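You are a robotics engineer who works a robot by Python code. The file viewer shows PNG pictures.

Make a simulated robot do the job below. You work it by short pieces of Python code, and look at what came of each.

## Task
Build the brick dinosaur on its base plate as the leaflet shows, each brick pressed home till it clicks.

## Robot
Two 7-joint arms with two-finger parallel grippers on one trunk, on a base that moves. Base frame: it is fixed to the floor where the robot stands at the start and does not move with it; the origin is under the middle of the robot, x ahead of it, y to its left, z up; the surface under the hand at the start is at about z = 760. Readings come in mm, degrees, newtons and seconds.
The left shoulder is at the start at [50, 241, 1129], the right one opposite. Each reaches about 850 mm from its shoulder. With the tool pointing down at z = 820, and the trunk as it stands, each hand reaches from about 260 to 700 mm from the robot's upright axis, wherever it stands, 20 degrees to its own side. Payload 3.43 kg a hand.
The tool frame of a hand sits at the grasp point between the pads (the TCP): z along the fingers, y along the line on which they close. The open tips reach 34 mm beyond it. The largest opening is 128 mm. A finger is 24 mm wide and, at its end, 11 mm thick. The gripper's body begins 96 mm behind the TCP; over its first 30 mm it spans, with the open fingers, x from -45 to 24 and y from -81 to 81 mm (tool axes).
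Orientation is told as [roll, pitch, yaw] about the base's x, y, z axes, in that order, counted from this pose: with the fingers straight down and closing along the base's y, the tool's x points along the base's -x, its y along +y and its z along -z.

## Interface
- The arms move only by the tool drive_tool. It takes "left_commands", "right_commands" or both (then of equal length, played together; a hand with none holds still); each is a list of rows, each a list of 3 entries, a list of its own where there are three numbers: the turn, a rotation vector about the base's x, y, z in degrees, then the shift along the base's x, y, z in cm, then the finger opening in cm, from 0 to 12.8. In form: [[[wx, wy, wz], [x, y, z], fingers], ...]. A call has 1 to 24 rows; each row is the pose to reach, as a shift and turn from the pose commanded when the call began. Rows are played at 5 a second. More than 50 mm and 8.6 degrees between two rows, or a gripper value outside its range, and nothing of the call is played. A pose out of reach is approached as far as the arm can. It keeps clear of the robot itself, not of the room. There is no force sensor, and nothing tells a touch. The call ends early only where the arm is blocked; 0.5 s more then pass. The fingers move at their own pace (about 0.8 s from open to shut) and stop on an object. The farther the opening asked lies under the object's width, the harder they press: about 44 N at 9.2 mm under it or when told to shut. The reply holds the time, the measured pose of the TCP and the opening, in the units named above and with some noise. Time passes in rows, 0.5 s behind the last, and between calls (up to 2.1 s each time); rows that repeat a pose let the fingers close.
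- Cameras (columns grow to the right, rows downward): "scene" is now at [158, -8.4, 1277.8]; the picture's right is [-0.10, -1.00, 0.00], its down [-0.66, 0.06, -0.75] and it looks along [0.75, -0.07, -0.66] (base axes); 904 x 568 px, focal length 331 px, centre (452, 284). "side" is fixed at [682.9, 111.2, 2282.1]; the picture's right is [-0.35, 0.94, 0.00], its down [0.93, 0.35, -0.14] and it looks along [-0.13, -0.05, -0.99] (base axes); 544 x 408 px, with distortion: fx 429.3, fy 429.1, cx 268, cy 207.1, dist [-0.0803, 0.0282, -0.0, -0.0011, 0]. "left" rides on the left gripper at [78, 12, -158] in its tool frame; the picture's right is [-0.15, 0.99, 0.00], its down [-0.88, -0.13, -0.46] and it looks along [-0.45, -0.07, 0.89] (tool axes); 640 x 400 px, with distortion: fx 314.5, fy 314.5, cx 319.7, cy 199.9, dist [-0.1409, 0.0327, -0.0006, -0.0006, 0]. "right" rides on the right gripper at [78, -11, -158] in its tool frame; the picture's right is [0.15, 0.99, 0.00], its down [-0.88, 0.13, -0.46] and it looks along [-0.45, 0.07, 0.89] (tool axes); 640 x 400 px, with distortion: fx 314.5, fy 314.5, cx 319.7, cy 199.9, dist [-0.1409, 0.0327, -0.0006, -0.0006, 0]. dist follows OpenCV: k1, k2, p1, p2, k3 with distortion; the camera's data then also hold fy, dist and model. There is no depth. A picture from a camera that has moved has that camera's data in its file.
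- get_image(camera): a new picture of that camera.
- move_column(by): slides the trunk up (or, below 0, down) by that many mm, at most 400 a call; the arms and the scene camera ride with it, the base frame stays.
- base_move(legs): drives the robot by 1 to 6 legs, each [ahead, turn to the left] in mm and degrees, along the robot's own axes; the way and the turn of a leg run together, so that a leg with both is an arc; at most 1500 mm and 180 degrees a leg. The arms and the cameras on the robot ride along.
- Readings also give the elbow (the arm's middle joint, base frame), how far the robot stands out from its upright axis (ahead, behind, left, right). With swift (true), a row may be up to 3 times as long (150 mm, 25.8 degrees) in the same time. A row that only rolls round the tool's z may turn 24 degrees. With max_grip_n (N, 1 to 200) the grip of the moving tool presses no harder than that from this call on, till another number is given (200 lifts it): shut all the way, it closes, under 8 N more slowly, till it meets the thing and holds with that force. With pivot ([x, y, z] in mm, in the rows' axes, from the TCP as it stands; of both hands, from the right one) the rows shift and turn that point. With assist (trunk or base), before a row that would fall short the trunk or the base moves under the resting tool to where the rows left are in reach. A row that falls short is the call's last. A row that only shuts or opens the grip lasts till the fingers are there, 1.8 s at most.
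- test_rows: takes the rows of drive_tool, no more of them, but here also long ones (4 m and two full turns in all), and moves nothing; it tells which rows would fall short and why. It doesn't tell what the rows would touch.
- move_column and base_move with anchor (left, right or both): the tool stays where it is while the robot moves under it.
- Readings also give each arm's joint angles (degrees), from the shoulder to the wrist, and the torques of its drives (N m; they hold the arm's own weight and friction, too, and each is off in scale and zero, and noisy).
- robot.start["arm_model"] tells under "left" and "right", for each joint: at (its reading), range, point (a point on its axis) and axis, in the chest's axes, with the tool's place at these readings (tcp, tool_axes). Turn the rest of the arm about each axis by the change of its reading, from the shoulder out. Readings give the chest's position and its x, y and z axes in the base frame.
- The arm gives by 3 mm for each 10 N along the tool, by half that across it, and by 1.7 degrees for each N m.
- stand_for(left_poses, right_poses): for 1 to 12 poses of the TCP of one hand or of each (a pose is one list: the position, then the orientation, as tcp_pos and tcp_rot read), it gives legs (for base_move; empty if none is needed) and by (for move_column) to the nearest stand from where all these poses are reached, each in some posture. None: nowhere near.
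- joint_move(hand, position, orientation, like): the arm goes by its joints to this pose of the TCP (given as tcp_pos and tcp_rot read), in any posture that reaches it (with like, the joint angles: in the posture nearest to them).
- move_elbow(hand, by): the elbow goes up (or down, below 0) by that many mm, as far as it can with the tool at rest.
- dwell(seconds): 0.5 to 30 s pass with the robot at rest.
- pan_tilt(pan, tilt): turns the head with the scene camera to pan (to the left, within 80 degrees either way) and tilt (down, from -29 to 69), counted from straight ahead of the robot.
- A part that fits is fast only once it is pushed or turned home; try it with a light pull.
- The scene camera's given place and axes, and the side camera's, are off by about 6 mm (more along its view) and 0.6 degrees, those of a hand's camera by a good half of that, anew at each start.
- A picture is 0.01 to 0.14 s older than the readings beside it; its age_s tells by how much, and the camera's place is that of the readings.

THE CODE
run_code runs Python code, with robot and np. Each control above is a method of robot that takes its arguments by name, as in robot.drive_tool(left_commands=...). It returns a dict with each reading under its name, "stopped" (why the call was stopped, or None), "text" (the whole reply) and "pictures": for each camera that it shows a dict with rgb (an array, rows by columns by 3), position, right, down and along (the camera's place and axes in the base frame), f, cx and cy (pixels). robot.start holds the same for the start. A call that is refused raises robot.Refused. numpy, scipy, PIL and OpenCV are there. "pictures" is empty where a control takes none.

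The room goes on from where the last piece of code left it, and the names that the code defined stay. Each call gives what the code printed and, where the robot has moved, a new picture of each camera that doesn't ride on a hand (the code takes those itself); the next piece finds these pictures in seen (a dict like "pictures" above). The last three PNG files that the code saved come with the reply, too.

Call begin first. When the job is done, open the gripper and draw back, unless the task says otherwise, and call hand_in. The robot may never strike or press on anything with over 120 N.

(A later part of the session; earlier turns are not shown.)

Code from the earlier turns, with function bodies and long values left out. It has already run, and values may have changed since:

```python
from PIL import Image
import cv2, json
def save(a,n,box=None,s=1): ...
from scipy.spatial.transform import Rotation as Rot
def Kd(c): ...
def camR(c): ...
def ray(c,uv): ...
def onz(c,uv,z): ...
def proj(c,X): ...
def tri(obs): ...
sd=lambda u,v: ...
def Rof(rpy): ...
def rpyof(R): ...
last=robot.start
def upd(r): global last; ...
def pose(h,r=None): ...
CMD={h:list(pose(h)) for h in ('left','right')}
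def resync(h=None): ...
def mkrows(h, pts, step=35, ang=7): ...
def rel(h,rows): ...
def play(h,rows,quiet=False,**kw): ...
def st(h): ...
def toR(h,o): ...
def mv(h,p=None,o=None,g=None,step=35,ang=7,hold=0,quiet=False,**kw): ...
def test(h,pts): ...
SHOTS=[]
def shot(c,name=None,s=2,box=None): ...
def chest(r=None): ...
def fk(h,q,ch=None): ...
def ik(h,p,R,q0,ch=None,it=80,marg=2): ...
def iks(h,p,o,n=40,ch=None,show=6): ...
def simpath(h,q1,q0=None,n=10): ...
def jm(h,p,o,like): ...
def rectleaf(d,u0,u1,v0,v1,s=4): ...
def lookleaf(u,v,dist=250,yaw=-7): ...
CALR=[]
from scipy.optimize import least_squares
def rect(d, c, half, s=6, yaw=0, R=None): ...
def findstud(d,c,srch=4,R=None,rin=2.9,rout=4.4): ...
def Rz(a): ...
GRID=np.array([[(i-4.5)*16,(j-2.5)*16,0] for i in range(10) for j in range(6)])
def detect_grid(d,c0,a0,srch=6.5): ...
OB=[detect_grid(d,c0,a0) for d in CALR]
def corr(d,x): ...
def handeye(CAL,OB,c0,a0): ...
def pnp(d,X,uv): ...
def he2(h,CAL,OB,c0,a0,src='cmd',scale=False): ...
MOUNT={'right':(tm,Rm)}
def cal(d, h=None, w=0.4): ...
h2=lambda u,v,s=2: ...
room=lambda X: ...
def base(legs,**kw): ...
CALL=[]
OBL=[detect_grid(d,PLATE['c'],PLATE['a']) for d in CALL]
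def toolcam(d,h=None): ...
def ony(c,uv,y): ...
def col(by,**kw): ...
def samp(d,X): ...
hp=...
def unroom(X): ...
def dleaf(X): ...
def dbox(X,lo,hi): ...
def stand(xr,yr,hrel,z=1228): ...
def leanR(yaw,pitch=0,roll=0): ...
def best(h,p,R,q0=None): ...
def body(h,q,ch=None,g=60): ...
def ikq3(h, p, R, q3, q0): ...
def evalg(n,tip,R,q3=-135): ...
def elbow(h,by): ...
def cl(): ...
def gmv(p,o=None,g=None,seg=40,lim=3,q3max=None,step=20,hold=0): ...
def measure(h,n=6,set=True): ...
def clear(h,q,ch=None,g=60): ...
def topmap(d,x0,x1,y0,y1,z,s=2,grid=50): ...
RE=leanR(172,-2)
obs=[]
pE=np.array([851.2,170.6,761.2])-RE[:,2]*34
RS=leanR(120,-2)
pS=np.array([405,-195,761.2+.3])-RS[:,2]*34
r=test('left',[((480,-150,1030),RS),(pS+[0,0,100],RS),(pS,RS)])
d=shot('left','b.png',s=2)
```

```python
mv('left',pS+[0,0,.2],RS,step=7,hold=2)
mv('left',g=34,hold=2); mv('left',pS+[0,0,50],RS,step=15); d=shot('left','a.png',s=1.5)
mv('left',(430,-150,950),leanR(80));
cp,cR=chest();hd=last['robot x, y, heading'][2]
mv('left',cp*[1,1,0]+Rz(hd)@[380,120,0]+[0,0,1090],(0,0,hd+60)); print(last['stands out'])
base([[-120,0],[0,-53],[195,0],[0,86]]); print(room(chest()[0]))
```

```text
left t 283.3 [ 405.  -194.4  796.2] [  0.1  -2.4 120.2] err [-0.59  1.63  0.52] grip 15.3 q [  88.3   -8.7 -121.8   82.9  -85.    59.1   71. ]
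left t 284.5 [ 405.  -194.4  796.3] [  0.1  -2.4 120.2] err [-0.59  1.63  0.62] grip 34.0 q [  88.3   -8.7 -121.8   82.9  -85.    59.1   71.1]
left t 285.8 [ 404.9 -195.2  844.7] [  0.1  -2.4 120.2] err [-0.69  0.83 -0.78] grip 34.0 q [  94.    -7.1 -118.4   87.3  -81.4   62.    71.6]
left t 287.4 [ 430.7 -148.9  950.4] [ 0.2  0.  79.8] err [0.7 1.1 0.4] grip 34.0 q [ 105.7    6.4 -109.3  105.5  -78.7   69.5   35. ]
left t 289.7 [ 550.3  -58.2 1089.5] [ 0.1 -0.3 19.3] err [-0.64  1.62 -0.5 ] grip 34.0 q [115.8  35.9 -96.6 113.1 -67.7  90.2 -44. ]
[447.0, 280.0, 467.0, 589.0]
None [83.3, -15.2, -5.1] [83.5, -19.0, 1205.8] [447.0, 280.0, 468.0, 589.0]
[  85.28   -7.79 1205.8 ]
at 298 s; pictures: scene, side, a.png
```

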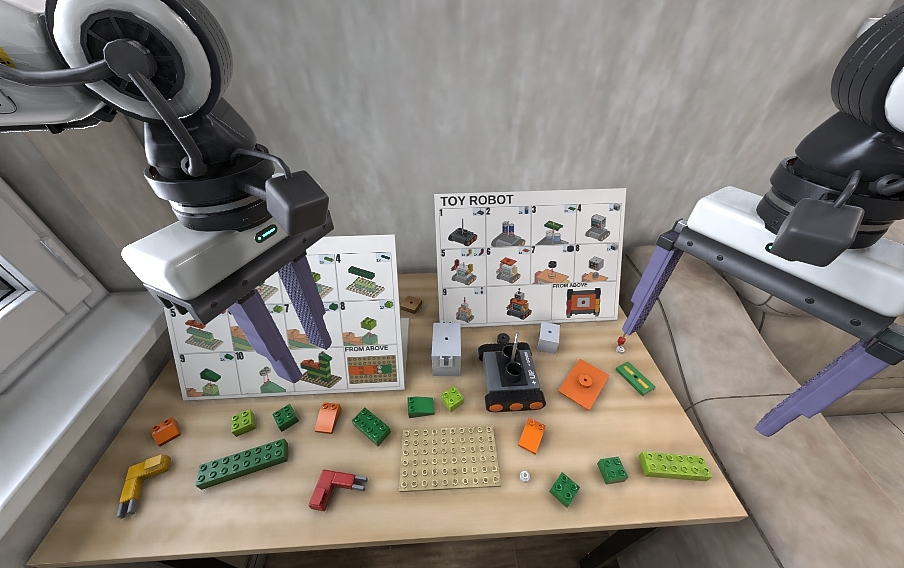

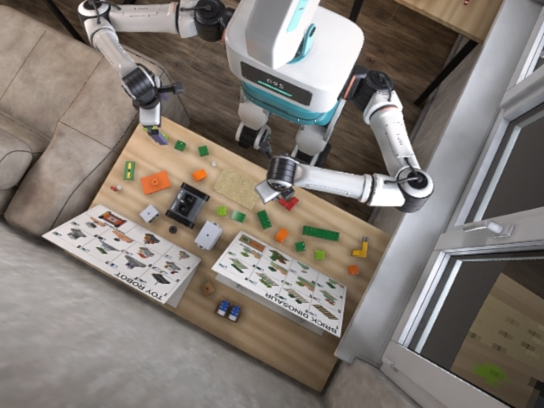

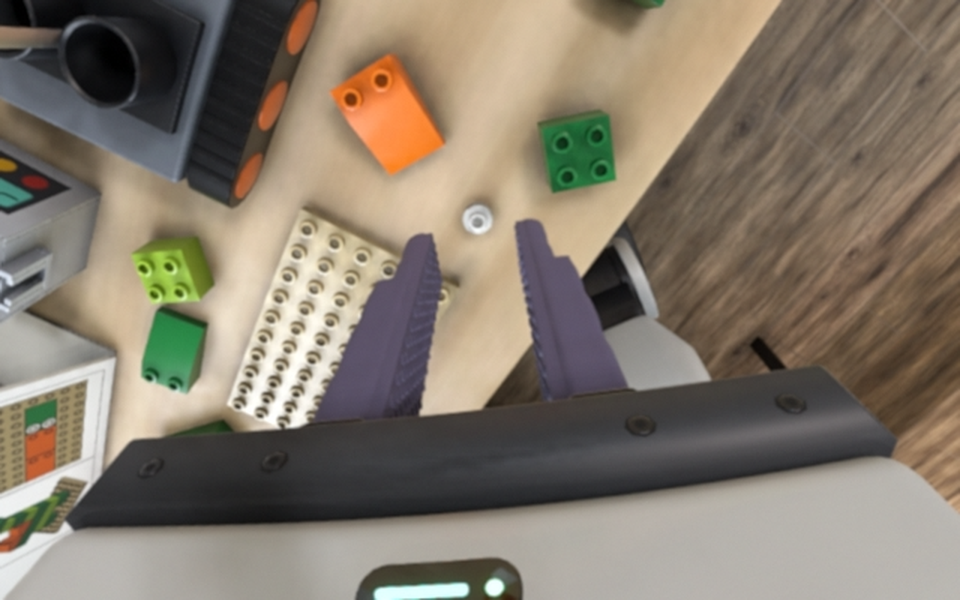

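```python
col(-35)
gmv((470,200,1040),leanR(60),g=50,seg=100,step=35)
def studs(kind):
    if kind=='slope': return np.array([[0,-8.,0],[0,8,0]])
    if kind=='eye': return np.zeros((1,3))
    return np.array([[(i-(kind-1)/2)*16,y,0] for i in range(kind) for y in(-8,8)])
def resp(d,c,half,s=3,R=None):
    im,X=rect(d,c,half,s,R=R);g=np.log(im.astype(np.float32).mean(2)+10)
    k=np.arange(-5*s,5*s+1)/s;r=np.hypot(*np.meshgrid(k,k));inn=np.clip((2.9-r)*s+.5,0,1);ring=np.clip((4.4-r)*s+.5,0,1)-inn
    T=(ring/ring.sum()-inn/inn.sum()).astype(np.float32)
    n=cv2.matchTemplate(g,T,cv2.TM_CCOEFF_NORMED);m=cv2.matchTemplate(g,T,cv2.TM_CCORR)
    return np.pad(n*np.clip(m/.15,0,1),5*s),X
def fit2d(M,X):
    mc,xc=M.mean(0),X.mean(0);A=(M-mc)[:,:2];B=(X-xc)[:,:2]
    a=np.degrees(np.arctan2((A[:,0]*B[:,1]-A[:,1]*B[:,0]).sum(),(A*B).sum()))
    c=xc-Rz(a)@mc;return c,a,np.sqrt((B**2).sum()/(A**2).sum()),np.abs(M@Rz(a).T+c-X).max()
def locate(e,kind,c,yaw,dy=45,srch=16,verbose=True):
    M=studs(kind);s=3;half=np.ceil(np.abs(M).max()*1.2+srch+14);m,X=resp(e,c,half,s);best=(-9,)
    n=m.shape[0];w=int(srch*s);cc=n//2
    for a in np.arange(yaw-dy,yaw+dy+.1,1.5):
        o=np.round((M@Rz(a).T)[:,:2]*s).astype(int)
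        t=sum(m[cc+j-w:cc+j+w+1,cc+i-w:cc+i+w+1] for i,j in o)/len(o)
        j,i=np.unravel_index(t.argmax(),t.shape)
        if t[j,i]>best[0]: best=(t[j,i],X[cc-w+j,cc-w+i],a)
    F=[findstud(e,x,2) for x in best[1]+M@Rz(best[2]).T];ok=[i for i,f in enumerate(F) if f[2]>.45]
    if kind=='eye': c,a,sc,er=F[0][0],yaw,1,0
    else: c,a,sc,er=fit2d(M[ok],np.array([F[i][0] for i in ok]))
    if verbose: print('locate',kind,'score %.2f'%best[0],len(ok),c,'yaw %.2f scale %.3f err %.2f'%(a,sc,er))
    return c,a,[(i,F[i][1]) for i in ok]
def mark(d,uvs,name,box=(200,60,440,260),s=5,lines=()):
    im=np.array(Image.fromarray(d['rgb']).crop(box).resize(((box[2]-box[0])*s,(box[3]-box[1])*s),Image.LANCZOS))
    f=lambda uv:tuple(int(round(v)) for v in (np.array(uv)+.5-box[:2])*s-.5)
    for uv in uvs: cv2.drawMarker(im,f(uv),(255,0,0),cv2.MARKER_CROSS,7,1)
    for a,b,c in lines: cv2.line(im,f(a),f(b),c,1,cv2.LINE_AA)
    Image.fromarray(im).save(name)
ZS=783.7
e=cal(CALL[0]);print(locate(e,2,np.array([373,-254,ZS]),-45)[:2],locate(e,2,np.array([384,-342,ZS]),-90)[:2])
mv('right',(385,-342,900),(0,0,-90),g=56,max_grip_n=200)
mv('right',(385,-342,850),(0,0,-90),hold=2)
d=shot('right','a.png');c,a,ob=locate(cal(d),2,np.array([384,-342,ZS]),-90)
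```

```text
None [82.9, -18.4, 1173.4] [-342.0, 59.0] [447.0, 280.0, 468.0, 589.0]
left t 301.1 [ 467.9  199.3 1038.8] [-0.1  0.1 59.8] err [-2.1 -0.7 -1.2] grip 50.3 q [114.1  61.  -97.1 122.1 -72.7  95.6 -54. ]
{'leaf': (218, 'finger'), 'wall': (437, 'body'), 'sill': (266, 'finger'), 'win': (44, 'elbow'), 'batt': (382, 'finger'), 'handle': (16, 'elbow')}
locate 2 score 0.46 3 [ 373.18 -247.06  783.7 ] yaw -55.51 scale 1.023 err 0.29
locate 2 score 0.58 4 [ 384.33 -334.69  783.7 ] yaw -92.64 scale 0.993 err 0.31
(array([ 373.18, -247.06,  783.7 ]), np.float64(-55.51487090564926)) (array([ 384.33, -334.69,  783.7 ]), np.float64(-92.63757825810967))
right t 303.2 [ 387.6 -343.5  899.7] [  0.1   0.  -90. ] err [ 2.6 -1.5 -0.3] grip 56.5 q [ 70.8  74.7 -77.1 131.2 -97.6  89.  -39. ]
right t 304.0 [ 386.5 -343.1  849.4] [  0.1   0.1 -90. ] err [ 1.5 -1.1 -0.6] grip 56.5 q [  64.4   73.4  -80.9  128.9 -105.5   82.5  -39.1]
locate 2 score 0.83 4 [ 382.72 -330.83  783.7 ] yaw -92.89 scale 0.999 err 0.05
at 304 s; pictures: scene, side, a.png
```

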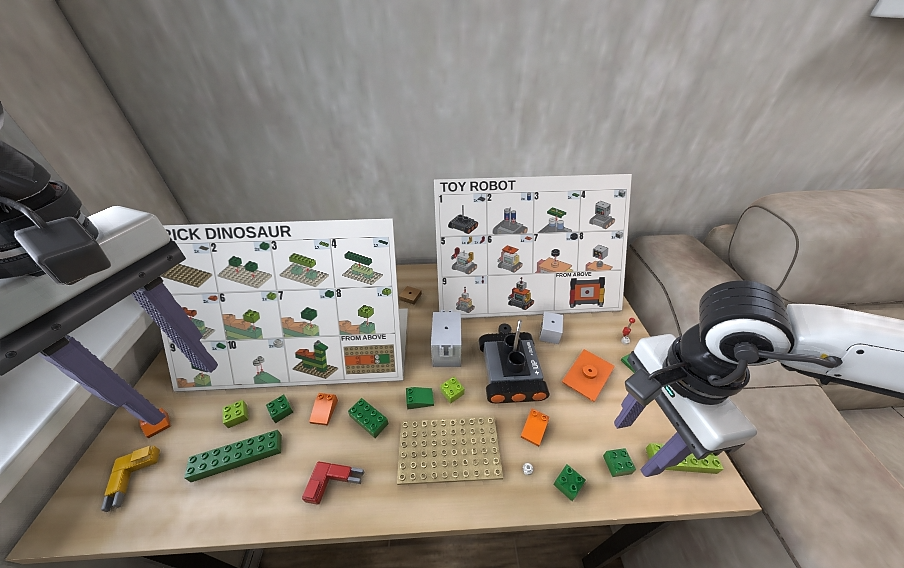

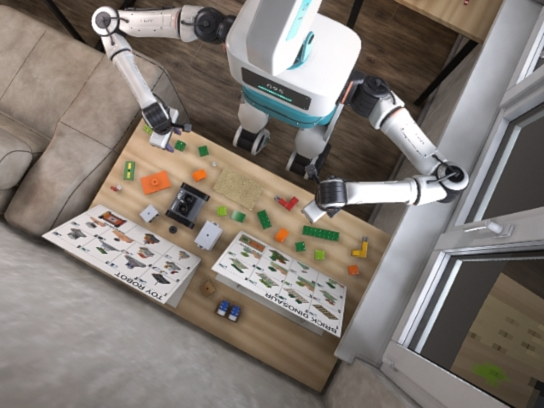

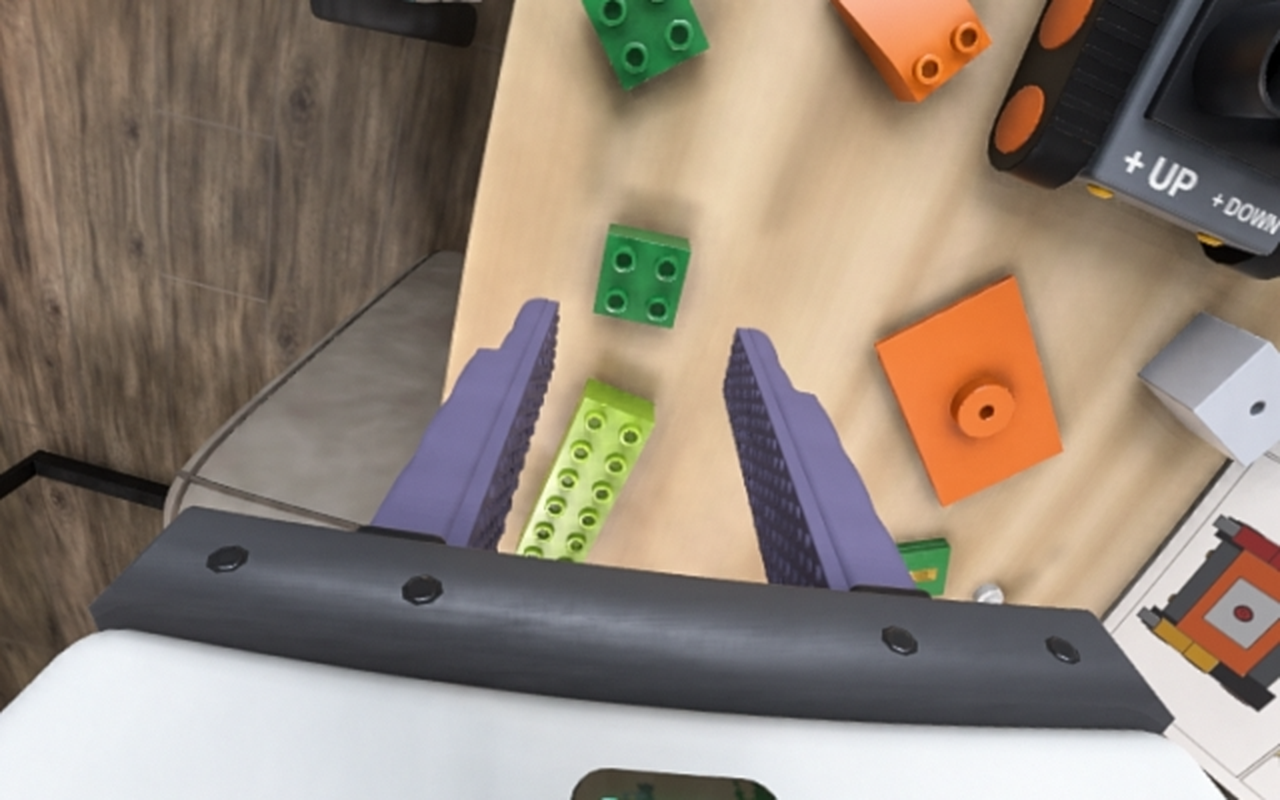

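```python
CMD['right'][0]+=np.array([1.8,-1.2,-.5]); c=c+[1.8,-1.2,0]
def pick(h,kind,c,a,tip=6.5,open_=52,back=0,dy=10,force=200,zs=ZS,look=True,lift=60):
    # a: tool yaw; back: shift of the grip along the tool's +x from the stud centre
    R=Rof((0,0,a));p=np.r_[c[:2],760+tip+34]+R[:,0]*back
    mv(h,p+[0,0,40],R,g=open_,hold=2,quiet=True,max_grip_n=force)
    if look:
        d=shot(h);c,a,_=locate(cal(d),kind,np.r_[c[:2],zs],a,dy=dy,srch=6)
        R=Rof((0,0,a));p=np.r_[c[:2],760+tip+34]+R[:,0]*back
        mv(h,p+[0,0,25],R,quiet=True)
    mv(h,p,R,step=10,hold=2,quiet=True)
    d0=shot(h)
    mv(h,g=0,hold=3); d1=shot(h)
    mv(h,p+[0,0,lift],step=15,hold=1,quiet=True); d2=shot(h)
    return d0,d1,d2
def held(d,kind,z0,x0=0,verbose=True,sz=.6,sry=.7):
    # pose of the held part's stud plane in the tool frame
    tc=toolcam(d);c,a,ob=locate(tc,kind,np.array([x0,0,z0]),0,dy=4.5,srch=5,verbose=False)
    M=studs(kind)[[o[0] for o in ob]];uv=np.array([o[1] for o in ob])
    def res(x): return np.r_[(proj(tc,M@Rot.from_rotvec(x[3:],degrees=True).as_matrix().T+x[:3])-uv).ravel()/.15,(x[2]-z0)/sz,x[3]/.3,x[4]/sry,x[5]/.7]
    s=least_squares(res,np.r_[c,0,0,a])
    if verbose: print('held',len(ob),s.x,'rms px %.2f'%(np.sqrt(np.mean(s.fun[:-4]**2))*.15),'planar',c,round(a,2))
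    return s.x,uv
d0,d1,d2=pick('right',2,c,a)
for d in(d0,d1,d2): x,uv=held(d,2,16.8); held(d,2,16.8,sz=10,sry=5)
mark(d2,uv,'a.png')
```

```text
locate 2 score 0.79 4 [ 384.1  -332.55  783.7 ] yaw -93.09 scale 0.993 err 0.08
right t 308.3 [ 384.8 -331.6  802. ] [  0.   -0.1 -92.9] err [0.7  0.95 1.5 ] grip 30.3 q [  58.7   69.7  -84.1  126.4 -113.    77.8  -33.4]
held 4 [-0.01  0.81 17.7  -0.    0.52  0.28] rms px 0.11 planar [ 0.4   0.74 16.8 ] 0.33
held 4 [-0.79  0.93 19.46 -0.02 -0.04  0.29] rms px 0.02 planar [ 0.4   0.74 16.8 ] 0.33
held 4 [ 0.02  0.24 17.77 -0.06  0.4  -0.53] rms px 0.13 planar [ 0.46  0.18 16.8 ] -0.55
held 4 [-0.92  0.38 19.87 -0.07 -0.55 -0.51] rms px 0.07 planar [ 0.46  0.18 16.8 ] -0.55
held 4 [ 0.03  0.23 17.8  -0.02  0.35 -0.56] rms px 0.13 planar [ 0.49  0.16 16.8 ] -0.6
held 4 [-0.97  0.38 20.07 -0.04 -0.77 -0.53] rms px 0.04 planar [ 0.49  0.16 16.8 ] -0.6
at 310 s; pictures: scene, side, a.png
```

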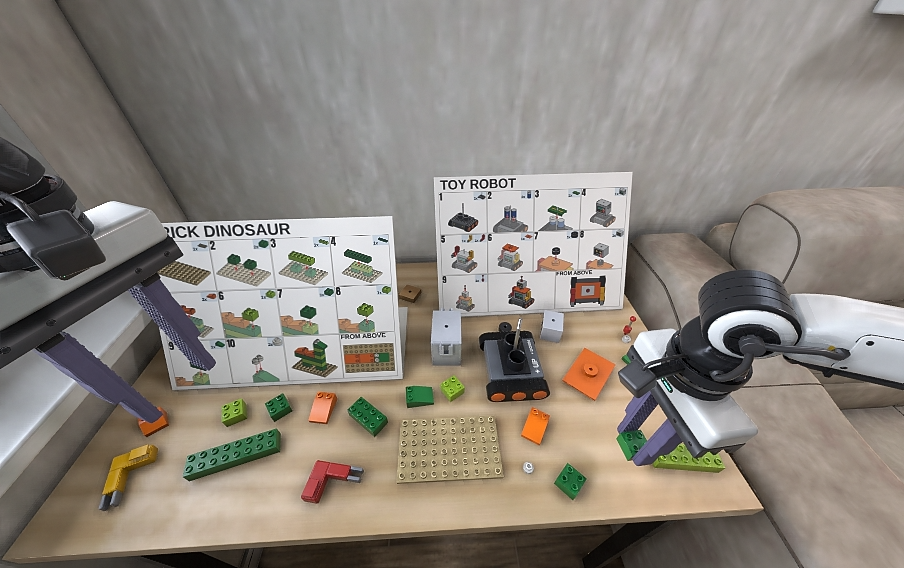

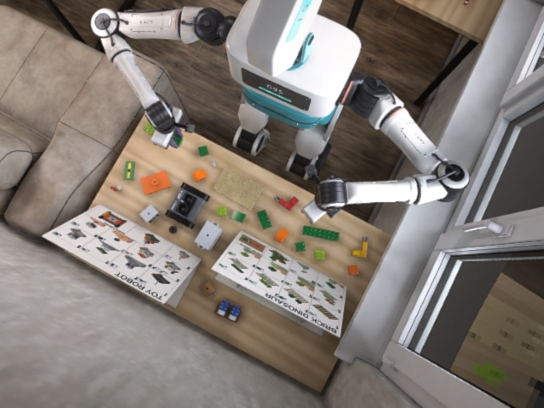

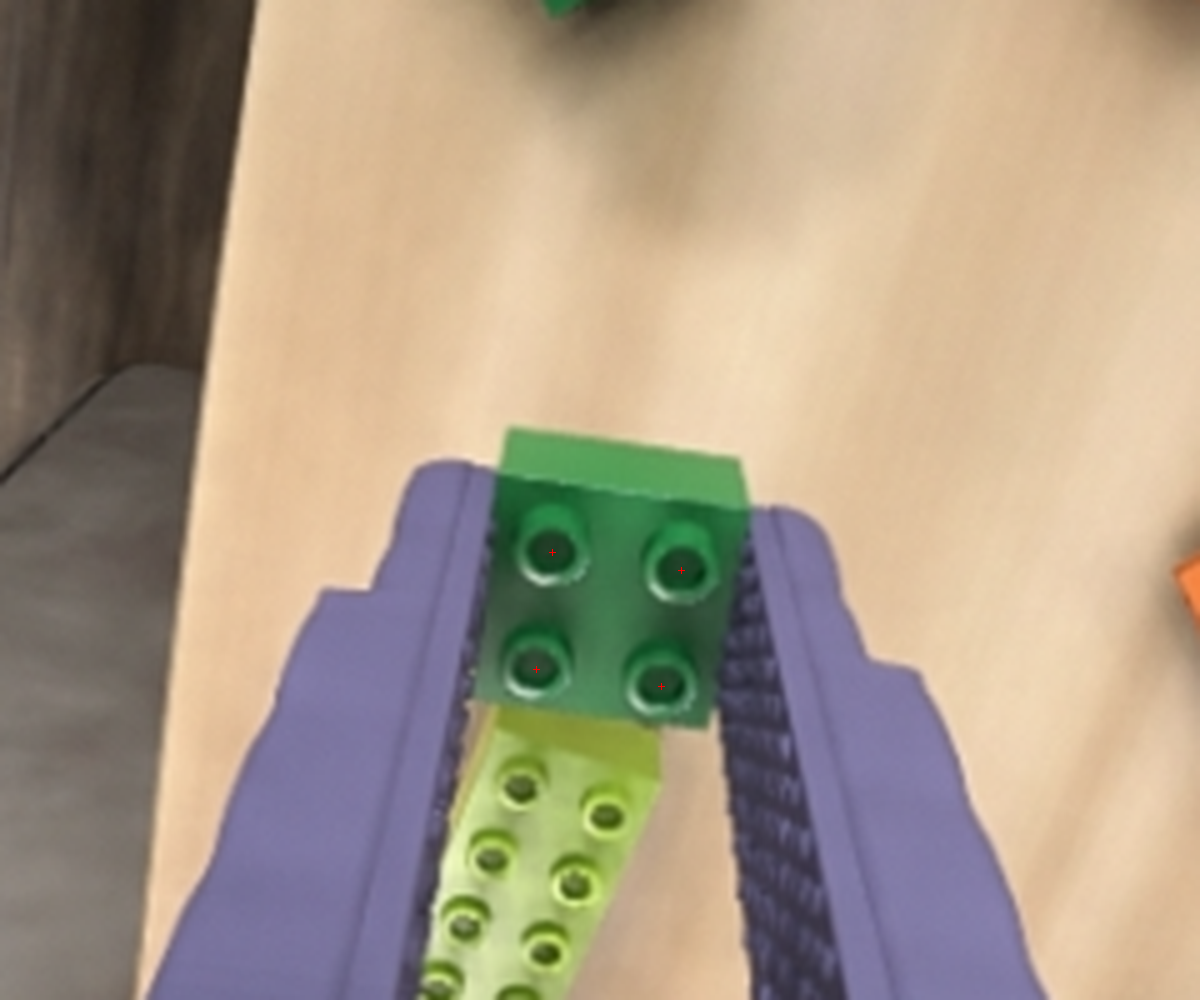

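```python
PC=np.array([456.7,-78.6,770.]);PA=-98.1
XG=PC+GRID@Rz(PA).T
PN=[pnp(d,XG[[o[0] for o in ob]],np.array([o[1] for o in ob]))[0] for d,ob in list(zip(CALR,OB))+list(zip(CALL,OBL))]
for nm,kind,c_,a_ in [('lime',2,(556,-108),-60),('g4',4,(533,44),48),('g2',2,(373,-247),-55)]:
    ob={}
    for e in PN:
        uv=proj(e,np.r_[c_,ZS])[0]
        if not(30<uv[0]<610 and 20<uv[1]<270): continue
        try: c1,a1,o=locate(e,kind,np.r_[c_,ZS],a_,dy=20,srch=6,verbose=False)
        except Exception: continue
        if len(o)==2*kind:
            for i,uv in o: ob.setdefault(i,[]).append((e,uv))
    for i,o in ob.items():
        X,er=tri(o); o=[a for a,b in zip(o,er) if b<max(.5,2*np.median(er))]; X,er=tri(o); print(nm,i,len(o),X,'%.2f'%np.mean(er))
# table height by plane sweep of the wood grain
Y,X_=np.meshgrid(np.arange(-30,30,.5),np.arange(375,405,.5))
for z in np.arange(757,764,.5):
    ims=[hp(samp(PN[i],np.stack([X_,Y-70,np.full_like(Y,z)],-1))[0]) for i in (2,3,5,6,8,9,11)]
    print(z,np.round(np.corrcoef([a.ravel() for a in ims]).mean(),3),end='; ')
e=PN[6]
def line3(e,a,b,c): return (proj(e,a)[0],proj(e,b)[0],c)
cor=[PC+Rz(PA)@[sx*80,sy*48,0] for sx,sy in((-1,-1),(1,-1),(1,1),(-1,1))]
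e=PN[1];L=[line3(e,cor[i]+[0,0,dz],cor[(i+1)%4]+[0,0,dz],col_) for i in range(4) for dz,col_ in((-4.5,(255,0,0)),(-10,(0,0,255)))]
mark(e,[],'a.png',(380,80,470,160),12,L)
```

```text
code50:17: RuntimeWarning: invalid value encountered in scalar divide
  c=xc-Rz(a)@mc;return c,a,np.sqrt((B**2).sum()/(A**2).sum()),np.abs(M@Rz(a).T+c-X).max()
lime 0 21 [544.84 -99.13 782.6 ] 0.16
lime 1 21 [559.33 -92.26 782.62] 0.14
lime 2 21 [ 551.72 -113.57  782.69] 0.16
lime 3 21 [ 566.18 -106.69  782.67] 0.17
code50:15: RuntimeWarning: Mean of empty slice.
  mc,xc=M.mean(0),X.mean(0);A=(M-mc)[:,:2];B=(X-xc)[:,:2]
numpy/_core/_methods.py:136: RuntimeWarning: invalid value encountered in divide
  ret = um.true_divide(
numpy/_core/_methods.py:144: RuntimeWarning: invalid value encountered in scalar divide
  ret = ret.dtype.type(ret / rcount)
g4 0 5 [518.67  26.48 783.  ] 0.10
g4 1 6 [507.99  38.32 782.78] 0.20
g4 2 6 [530.66  37.3  782.6 ] 0.30
g4 3 6 [519.79  49.15 782.76] 0.18
g4 4 6 [542.36  48.08 782.77] 0.24
g4 5 6 [531.62  59.89 782.66] 0.29
g4 6 6 [554.2   58.86 782.77] 0.27
g4 7 6 [543.53  70.7  782.63] 0.44
g2 0 8 [ 362.29 -242.76  782.86] 0.41
g2 1 8 [ 375.44 -233.57  782.81] 0.28
g2 2 7 [ 371.37 -255.81  783.12] 0.21
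g2 3 6 [ 384.69 -246.34  783.34] 0.19
757.0 0.245; 757.5 0.251; 758.0 0.259; 758.5 0.268; 759.0 0.279; 759.5 0.289; 760.0 0.297; 760.5 0.304; 761.0 0.311; 761.5 0.318; 762.0 0.326; 762.5 0.334; 763.0 0.342; 763.5 0.35;
at 310 s; pictures: a.png
```

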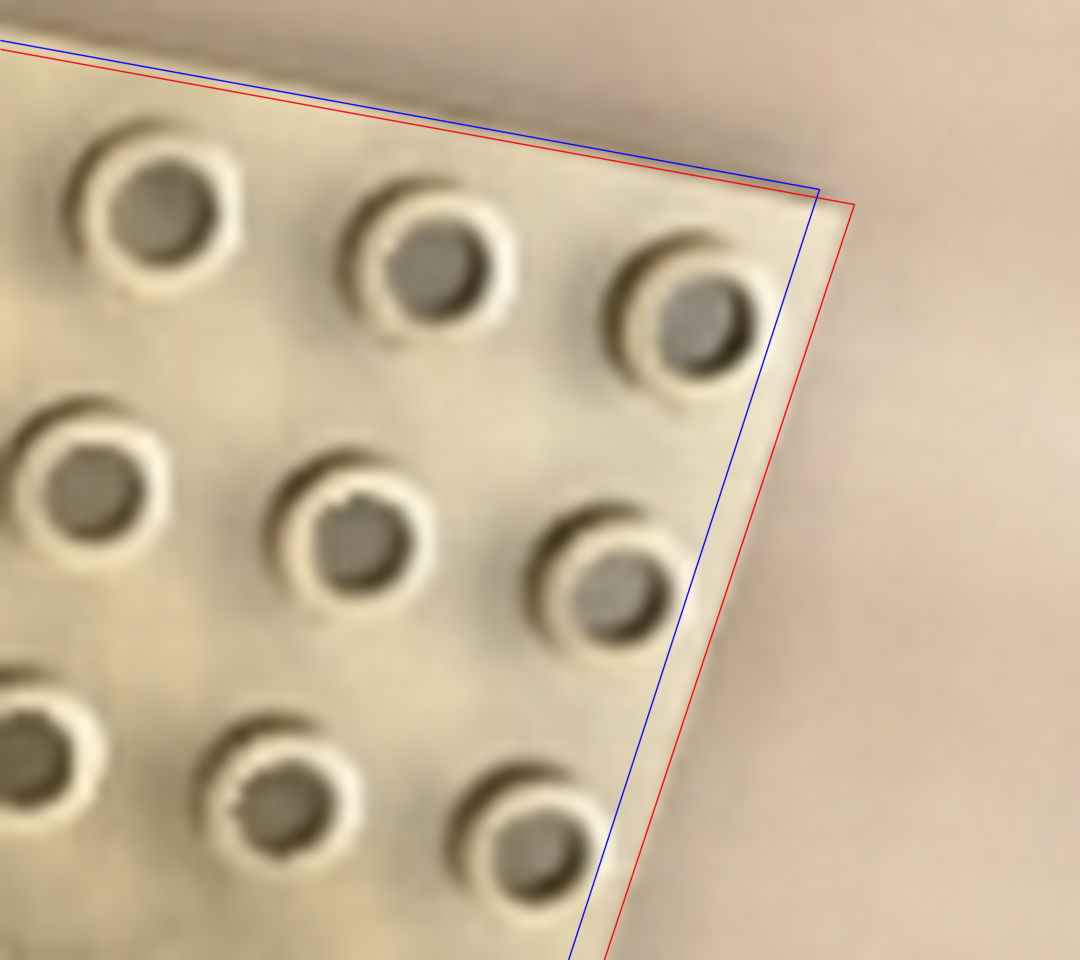

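```python
ZS=782.8;H=19.2;SH=3.6
PL=dict(c=np.array([456.7,-78.6,770.]),a=-98.1)
def platecam(d,srch=4,verbose=False):
    # camera pose in the plate frame (origin: centre, plane of the stud tops; x toward the head)
    e=cal(d);Rp=Rz(PL['a']);e['position']=Rp.T@(e['position']-PL['c']);e['right'],e['down'],e['along']=(Rp.T@camR(e)).T
    for it,sr in enumerate((srch,1.5)):
        ob=[]
        for k,x in enumerate(GRID):
            uv=proj(e,x)[0]
            if not(8<uv[0]<632 and 8<uv[1]<275): continue
            p,uv,n=findstud(e,x,sr)
            if n>.68: ob.append((k,uv,p-x))
        D=np.array([o[2] for o in ob]);cnt=(np.linalg.norm(D[:,None]-D[None],axis=2)<.8).sum(1);off=D[cnt.argmax()]
        ob=[o for o in ob if np.linalg.norm(o[2]-off)<(1.5 if it==0 else .6)]
        for j in range(3):
            X=GRID[[o[0] for o in ob]];uv=np.array([o[1] for o in ob])
            def res(x): return np.r_[(proj(corr(e,x),X)-uv).ravel()/.1,x[3:5]/.5]
            s=least_squares(res,np.zeros(6),loss='soft_l1',f_scale=2.)
            r=np.linalg.norm(s.fun[:-2].reshape(-1,2),axis=1)*.1
            keep=r<max(.25,3*np.median(r))
            if keep.all(): break
            ob=[o for o,k in zip(ob,keep) if k]
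        e=corr(e,s.x)
    e['n']=len(ob);e['rms']=np.sqrt(np.mean(r**2));e['uv']=[o[1] for o in ob]
    return e
def toolinplate(e,h):
    tm,Rm=MOUNT[h];R=camR(e)@Rm.T;return e['position']-R@tm,R
HOLD={}
def rel_part(h,update=True,name=None,box=(200,60,440,260),s=5):
    d=shot(h);Hd=HOLD[h];e=platecam(d);pt,Rt=toolinplate(e,h)
    if Hd.get('fixed') is None: x,uv=held(d,Hd['kind'],Hd['z0'],Hd['x0'],verbose=False,sz=Hd.get('sz',.7))
    else: x,uv=Hd['fixed'],[]
    Rh=Rt@Rot.from_rotvec(x[3:],degrees=True).as_matrix();top=pt+Rt@x[:3];bot=top+Rh[:,2]*(Hd.get('H',H)+SH)
    Rgoal=Rof((0,0,Hd['rel']));rv=Rot.from_matrix(Rh@Rgoal.T).as_rotvec(degrees=True)
    err=bot-Hd['goal']
    p,R=CMD[h];Rp=R@Rt.T;a=np.degrees(np.arctan2(Rp[1,0]-Rp[0,1],Rp[0,0]+Rp[1,1]));tip=p+R[:,2]*34;c=tip-Rz(a)@(pt+Rt[:,2]*34)
    print('n',e['n'],'rms %.2f'%e['rms'],'| bottom err',err,'rot',rv,'| hand',x,'| tcp z %.2f cmd %.2f meas %.1f'%(pt[2]+770,p[2],last[h+'_tcp_pos'][2]),'| plate',c[:2],'%.2f'%a)
    if update: PL['c'][:2]=c[:2];PL['a']=a
    if name: mark(d,list(uv)+e['uv'],name,box,s)
    return dict(err=err,rv=rv,x=x,pt=pt,Rt=Rt,e=e,d=d,bot=bot)
def nudge(h,m,dz,off=(0,0),rot=True,hold=2,step=8):
    Rp=Rz(PL['a']);p,R=CMD[h]
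    dR=Rot.from_rotvec(-(Rp@m['rv']) if rot else np.zeros(3),degrees=True).as_matrix()
    arm=Rp@(m['bot']-m['pt'])
    mv(h,p+Rp@(np.r_[off,dz]-m['err'])+arm-dR@arm,dR@R,step=step,hold=hold,quiet=True)
def goal(col,layer,v=0): return np.array([(col-4.5)*16,v,H*layer-SH])
def over(h,dz):
    Hd=HOLD[h];R=Rof((0,0,PL['a']+Hd['rel']));g=PL['c']+Rz(PL['a'])@Hd['goal']+[0,0,dz]
    return g-R@[Hd['x0'],0,Hd['z0']+Hd.get('H',H)+SH],R
HOLD['right']=dict(kind=2,z0=19.3,x0=-.8,rel=0,goal=goal(6.5,0))
p,R=over('right',40);mv('right',p+[0,0,20],R,quiet=True);p,R=over('right',15);mv('right',p,R,hold=2)
m=rel_part('right');nudge('right',m,7)
m=rel_part('right',name='a.png')
```

```text
right t 312.4 [ 452.4 -108.6  826.5] [ -0.2   0.1 -98. ] err [0.1  0.89 3.  ] grip 30.3 q [  68.4   24.9  -86.4  108.5 -110.2   90.6   -4.3]
n 35 rms 0.13 | bottom err [-2.01  0.16 17.71] rot [-0.32 -0.28  0.55] | hand [-0.2   0.18 19.    0.06 -0.57 -0.66] | tcp z 825.91 cmd 823.50 meas 826.5 | plate [456.37 -80.16] -97.99
n 37 rms 0.16 | bottom err [-0.46  0.16  6.7 ] rot [ 0.11 -0.19  0.22] | hand [-0.21  0.17 19.    0.06 -0.55 -0.86] | tcp z 814.90 cmd 812.79 meas 815.2 | plate [456.16 -80.64] -98.01
at 313 s; pictures: scene, side, a.png
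```

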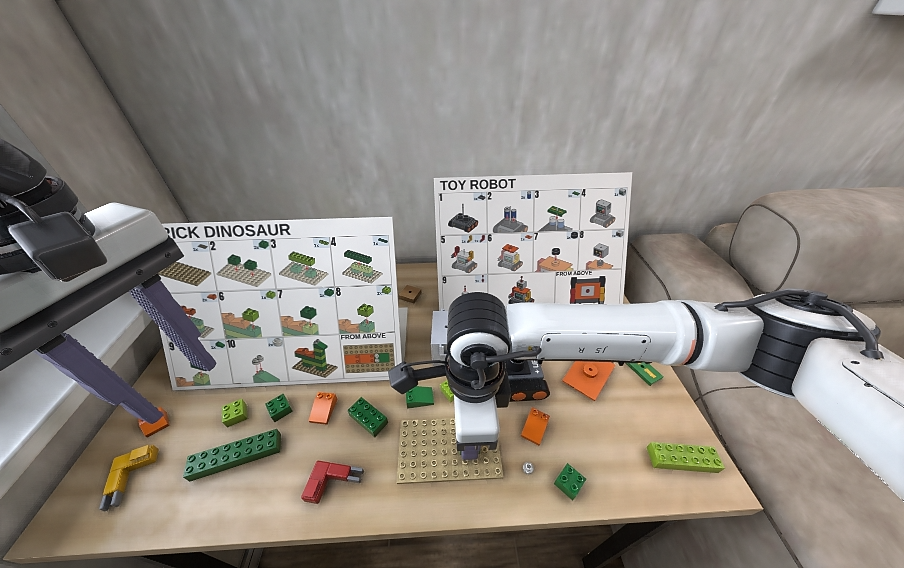

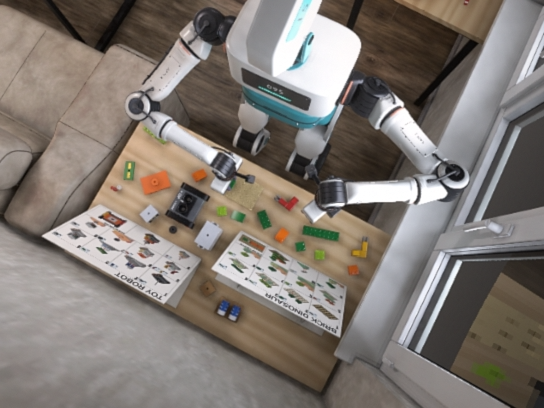

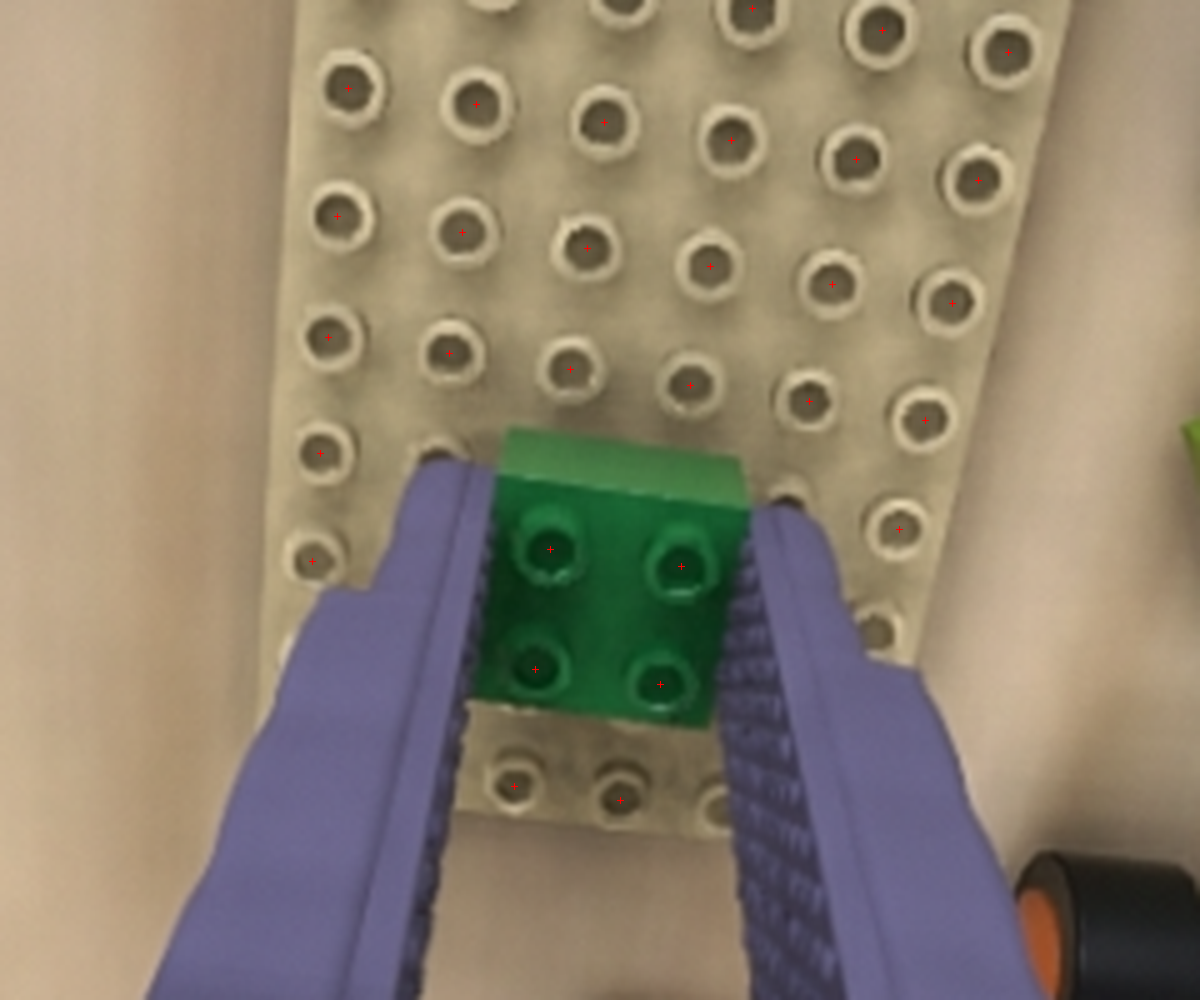

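```python
dlt=np.array([456.7-456.25,-78.6+80.4,2.25]);CMD['right'][0]=CMD['right'][0]+dlt;PL['c'][:2]+=dlt[:2]
HOLD['right'].update(z0=20.0,sz=.4)
m=rel_part('right');nudge('right',m,5)
m=rel_part('right')
if np.abs(m['err'][:2]).max()>.3: nudge('right',m,4.8); m=rel_part('right')
def down(h,dz,hold=2,step=2):
    mv(h,CMD[h][0]-[0,0,dz],step=step,hold=hold,quiet=True)
for i in range(4):
    down('right',2);m=rel_part('right',update=False,name='a.png');print(np.array(last['right_joint torques']))
```

```text
n 37 rms 0.16 | bottom err [-0.06  0.21  5.96] rot [ 0.11 -0.39  0.24] | hand [-0.54  0.21 19.74  0.05 -0.75 -0.88] | tcp z 814.90 cmd 815.04 meas 815.2 | plate [456.61 -78.84] -98.01
n 37 rms 0.14 | bottom err [-0.31  0.06  5.01] rot [ 0.22  0.04 -0.37] | hand [-0.51  0.21 19.7   0.05 -0.87 -0.77] | tcp z 813.92 cmd 814.08 meas 813.5 | plate [456.39 -79.11] -97.75
n 36 rms 0.15 | bottom err [0.69 0.05 4.  ] rot [-0.37  0.02  0.1 ] | hand [-0.54  0.21 19.73  0.05 -0.81 -0.74] | tcp z 812.94 cmd 813.87 meas 813.4 | plate [456.45 -78.43] -97.88
n 34 rms 0.12 | bottom err [0.36 0.   2.96] rot [-0.2   0.08  0.17] | hand [-0.51  0.21 19.7   0.04 -0.81 -0.72] | tcp z 811.87 cmd 811.87 meas 812.9 | plate [456.54 -78.74] -97.96
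[ 8.86 -1.29  5.29  1.01  0.1  -0.03  0.  ]
n 34 rms 0.12 | bottom err [ 0.36 -0.    2.56] rot [0.02 0.16 0.15] | hand [-0.53  0.22 19.73  0.04 -0.77 -0.71] | tcp z 811.50 cmd 809.87 meas 812.6 | plate [456.58 -78.75] -97.96
[ 7.63 -1.3   4.04  1.    0.32 -0.15  0.04]
n 34 rms 0.12 | bottom err [ 0.33 -0.02  1.63] rot [-0.29 -0.03  0.15] | hand [-0.53  0.2  19.72  0.06 -0.82 -0.7 ] | tcp z 810.56 cmd 807.87 meas 810.8 | plate [456.52 -78.81] -97.97
[ 7.11 -1.18  3.53  0.27 -0.07 -0.32 -0.01]
n 34 rms 0.12 | bottom err [ 0.3  -0.02 -0.17] rot [-0.1  -0.05  0.11] | hand [-0.54  0.23 19.72  0.05 -0.79 -0.67] | tcp z 808.76 cmd 805.87 meas 808.9 | plate [456.57 -78.85] -97.96
[ 6.62 -1.36  3.4   0.7   0.28 -0.29  0.  ]
at 318 s; pictures: scene, side, a.png
```

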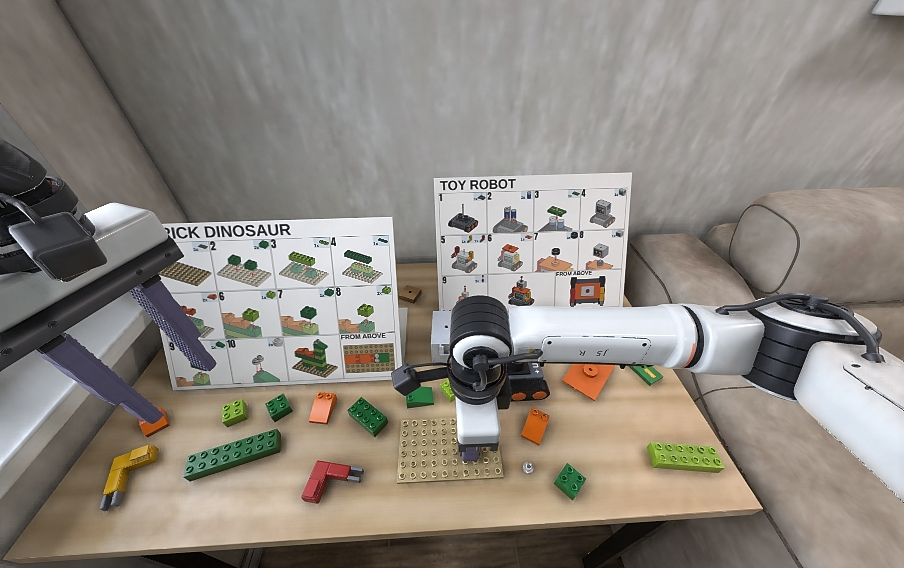

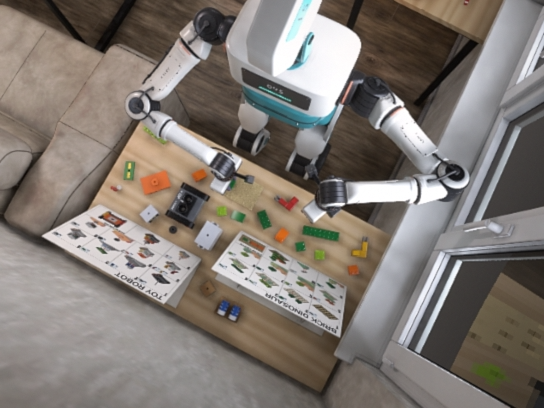

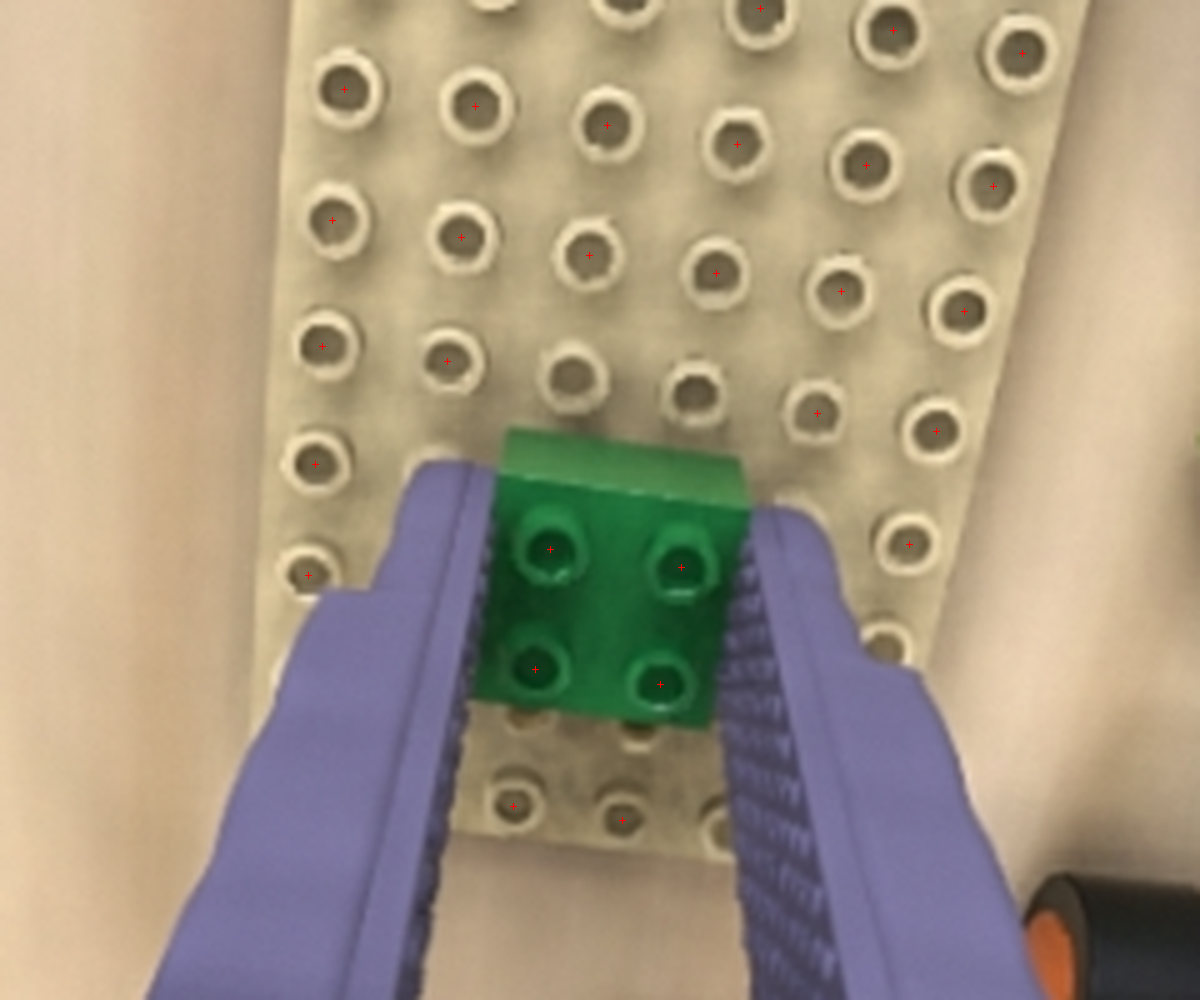

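```python
for i in range(4):
    down('right',1.8);m=rel_part('right',update=False,name='a.png');print(np.array(last['right_joint torques']))
```

```text
n 34 rms 0.12 | bottom err [ 0.32 -0.04 -0.24] rot [-0.2  -0.14  0.1 ] | hand [-0.56  0.21 19.74  0.06 -0.81 -0.66] | tcp z 808.71 cmd 804.07 meas 808.9 | plate [456.55 -78.86] -97.96
[ 6.46 -1.    2.8   0.22 -0.04 -0.41 -0.05]
n 33 rms 0.12 | bottom err [ 0.31 -0.04 -0.28] rot [-0.23 -0.26  0.11] | hand [-0.55  0.2  19.74  0.06 -0.81 -0.66] | tcp z 808.67 cmd 802.27 meas 808.8 | plate [456.54 -78.88] -97.97
[ 5.49 -0.91  1.61 -0.42 -0.18 -0.56 -0.01]
n 34 rms 0.13 | bottom err [ 0.29 -0.02 -0.36] rot [-0.14 -0.23  0.14] | hand [-0.55  0.2  19.74  0.06 -0.72 -0.68] | tcp z 808.59 cmd 800.47 meas 808.8 | plate [456.54 -78.88] -97.98
[ 4.29  0.6   0.49 -0.77 -0.29 -0.41 -0.04]
n 35 rms 0.14 | bottom err [ 0.29  0.01 -0.44] rot [-0.17 -0.29  0.27] | hand [-0.56  0.23 19.77  0.05 -0.72 -0.8 ] | tcp z 808.53 cmd 798.67 meas 808.8 | plate [456.54 -78.89] -97.99
[ 3.37 -0.56 -0.16 -0.69 -0.03 -0.75  0.  ]
at 320 s; pictures: scene, side, a.png
```

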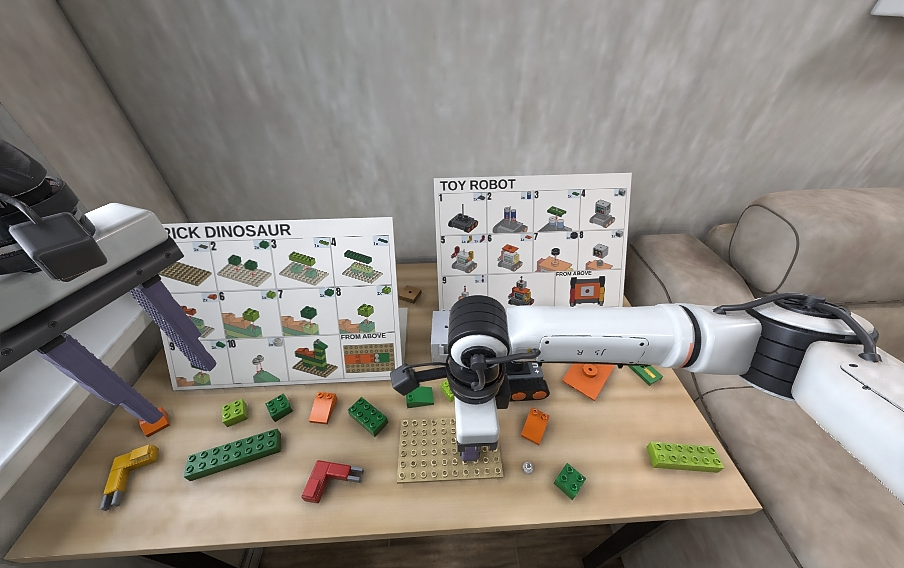

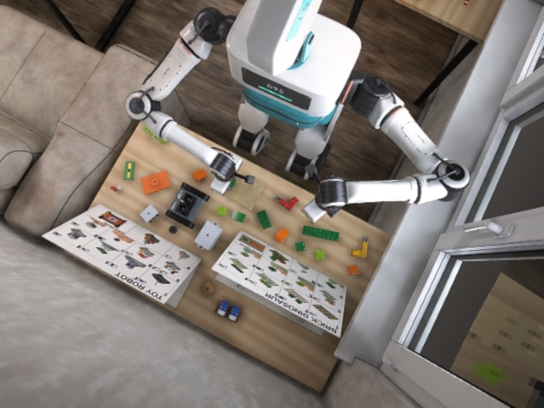

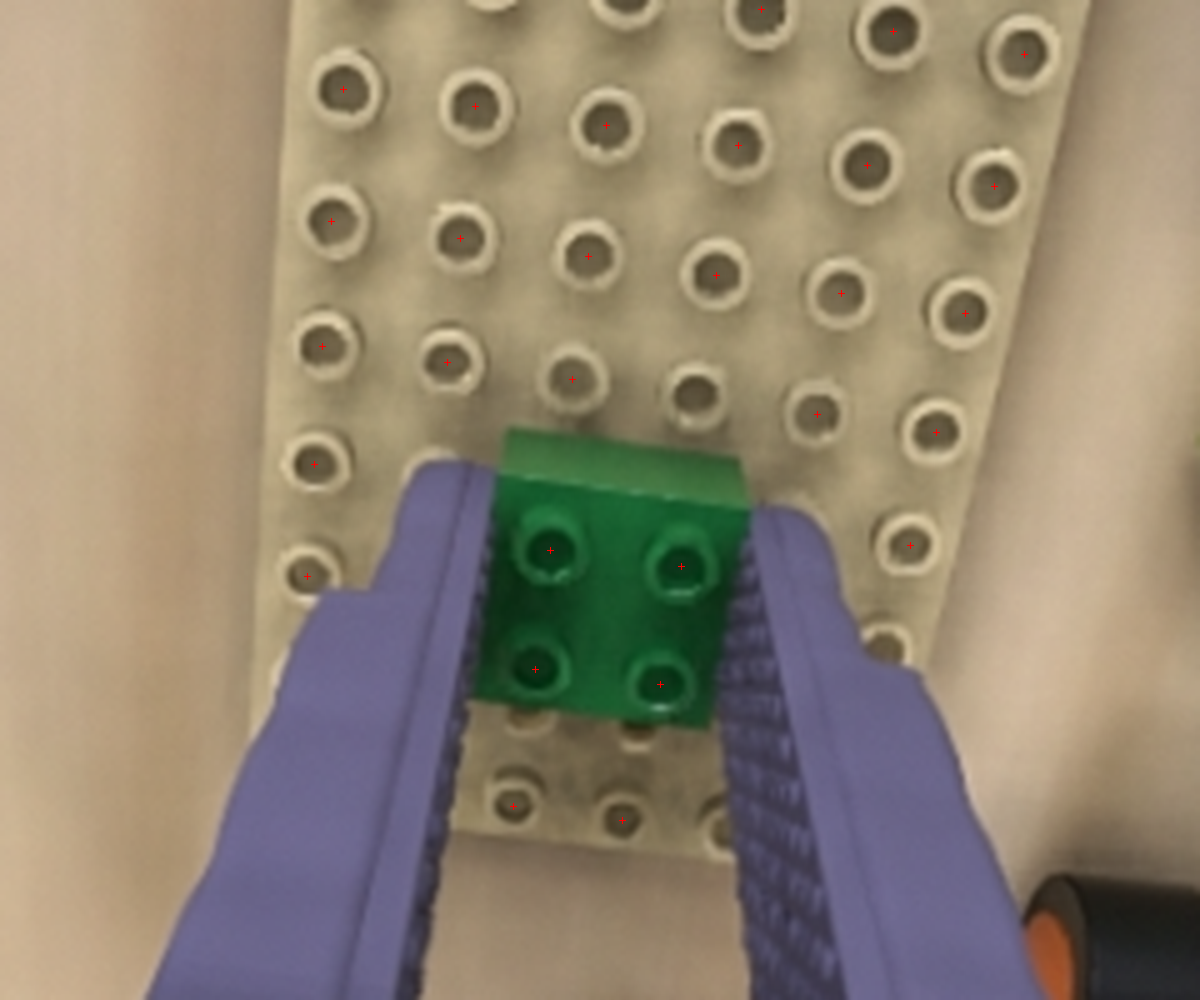

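```python
def release(h,m,g=44,up=50):
    p=CMD[h][0].copy();p[2]=m['pt'][2]+770-.3
    mv(h,p,step=4,hold=1,quiet=True);mv(h,g=g,hold=2,quiet=True);mv(h,p+[0,0,12],step=6,quiet=True);mv(h,p+[0,0,up],step=20,hold=1,quiet=True)
def check(h,kind,col,layer,name=None,box=(200,40,440,240),v=0):
    d=shot(h);e=platecam(d);c0=np.array([(col-4.5)*16,v,H*layer+(H if kind!='eye' else 6.4)])
    c,a,ob=locate(e,kind,c0,0,dy=3,srch=3,verbose=False)
    M=studs(kind)[[o[0] for o in ob]];uv=np.array([o[1] for o in ob])
    print('check n',e['n'],'studs',len(ob),'offset',c-c0,'yaw %.2f'%a,'view slope',((c0-e['position'])/(c0-e['position'])[2])[:2])
    if name: mark(d,proj(e,c0+studs(kind)),name,box,5)
    return e
release('right',m);check('right',2,6.5,0,'a.png')
mv('right',(420,-150,880),(0,0,-70),quiet=True)
d0,d1,d2=pick('right',2,np.array([373.4,-244.6]),-55,tip=7.5)
z0=d1['cmd']['right'][0][2]-ZS;print(z0,d1['r']['right_tcp_pos'][2]-ZS);x,uv=held(d2,2,z0,sz=10);x,uv=held(d2,2,z0)
mark(d2,uv,'b.png')
```

```text
check n 42 studs 4 offset [0.02 0.14 0.  ] yaw 0.37 view slope [-0.34 -0.04]
locate 2 score 0.84 4 [ 372.53 -244.02  783.7 ] yaw -55.48 scale 0.999 err 0.07
right t 330.1 [ 373.7 -243.8  800.7] [ -0.1   0.  -55.4] err [ 1.17  0.22 -0.8 ] grip 30.4 q [  64.8   55.   -92.7  130.  -116.4   81.9  -52.3]
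18.700000000000045 17.90000000000009
held 4 [-1.07  0.34 17.41  0.02 -1.01  0.52] rms px 0.13 planar [-1.67  0.43 18.7 ] 0.53
held 4 [-1.45  0.4  18.25  0.01 -1.25  0.53] rms px 0.13 planar [-1.67  0.43 18.7 ] 0.53
at 331 s; pictures: scene, side, a.png, b.png
```

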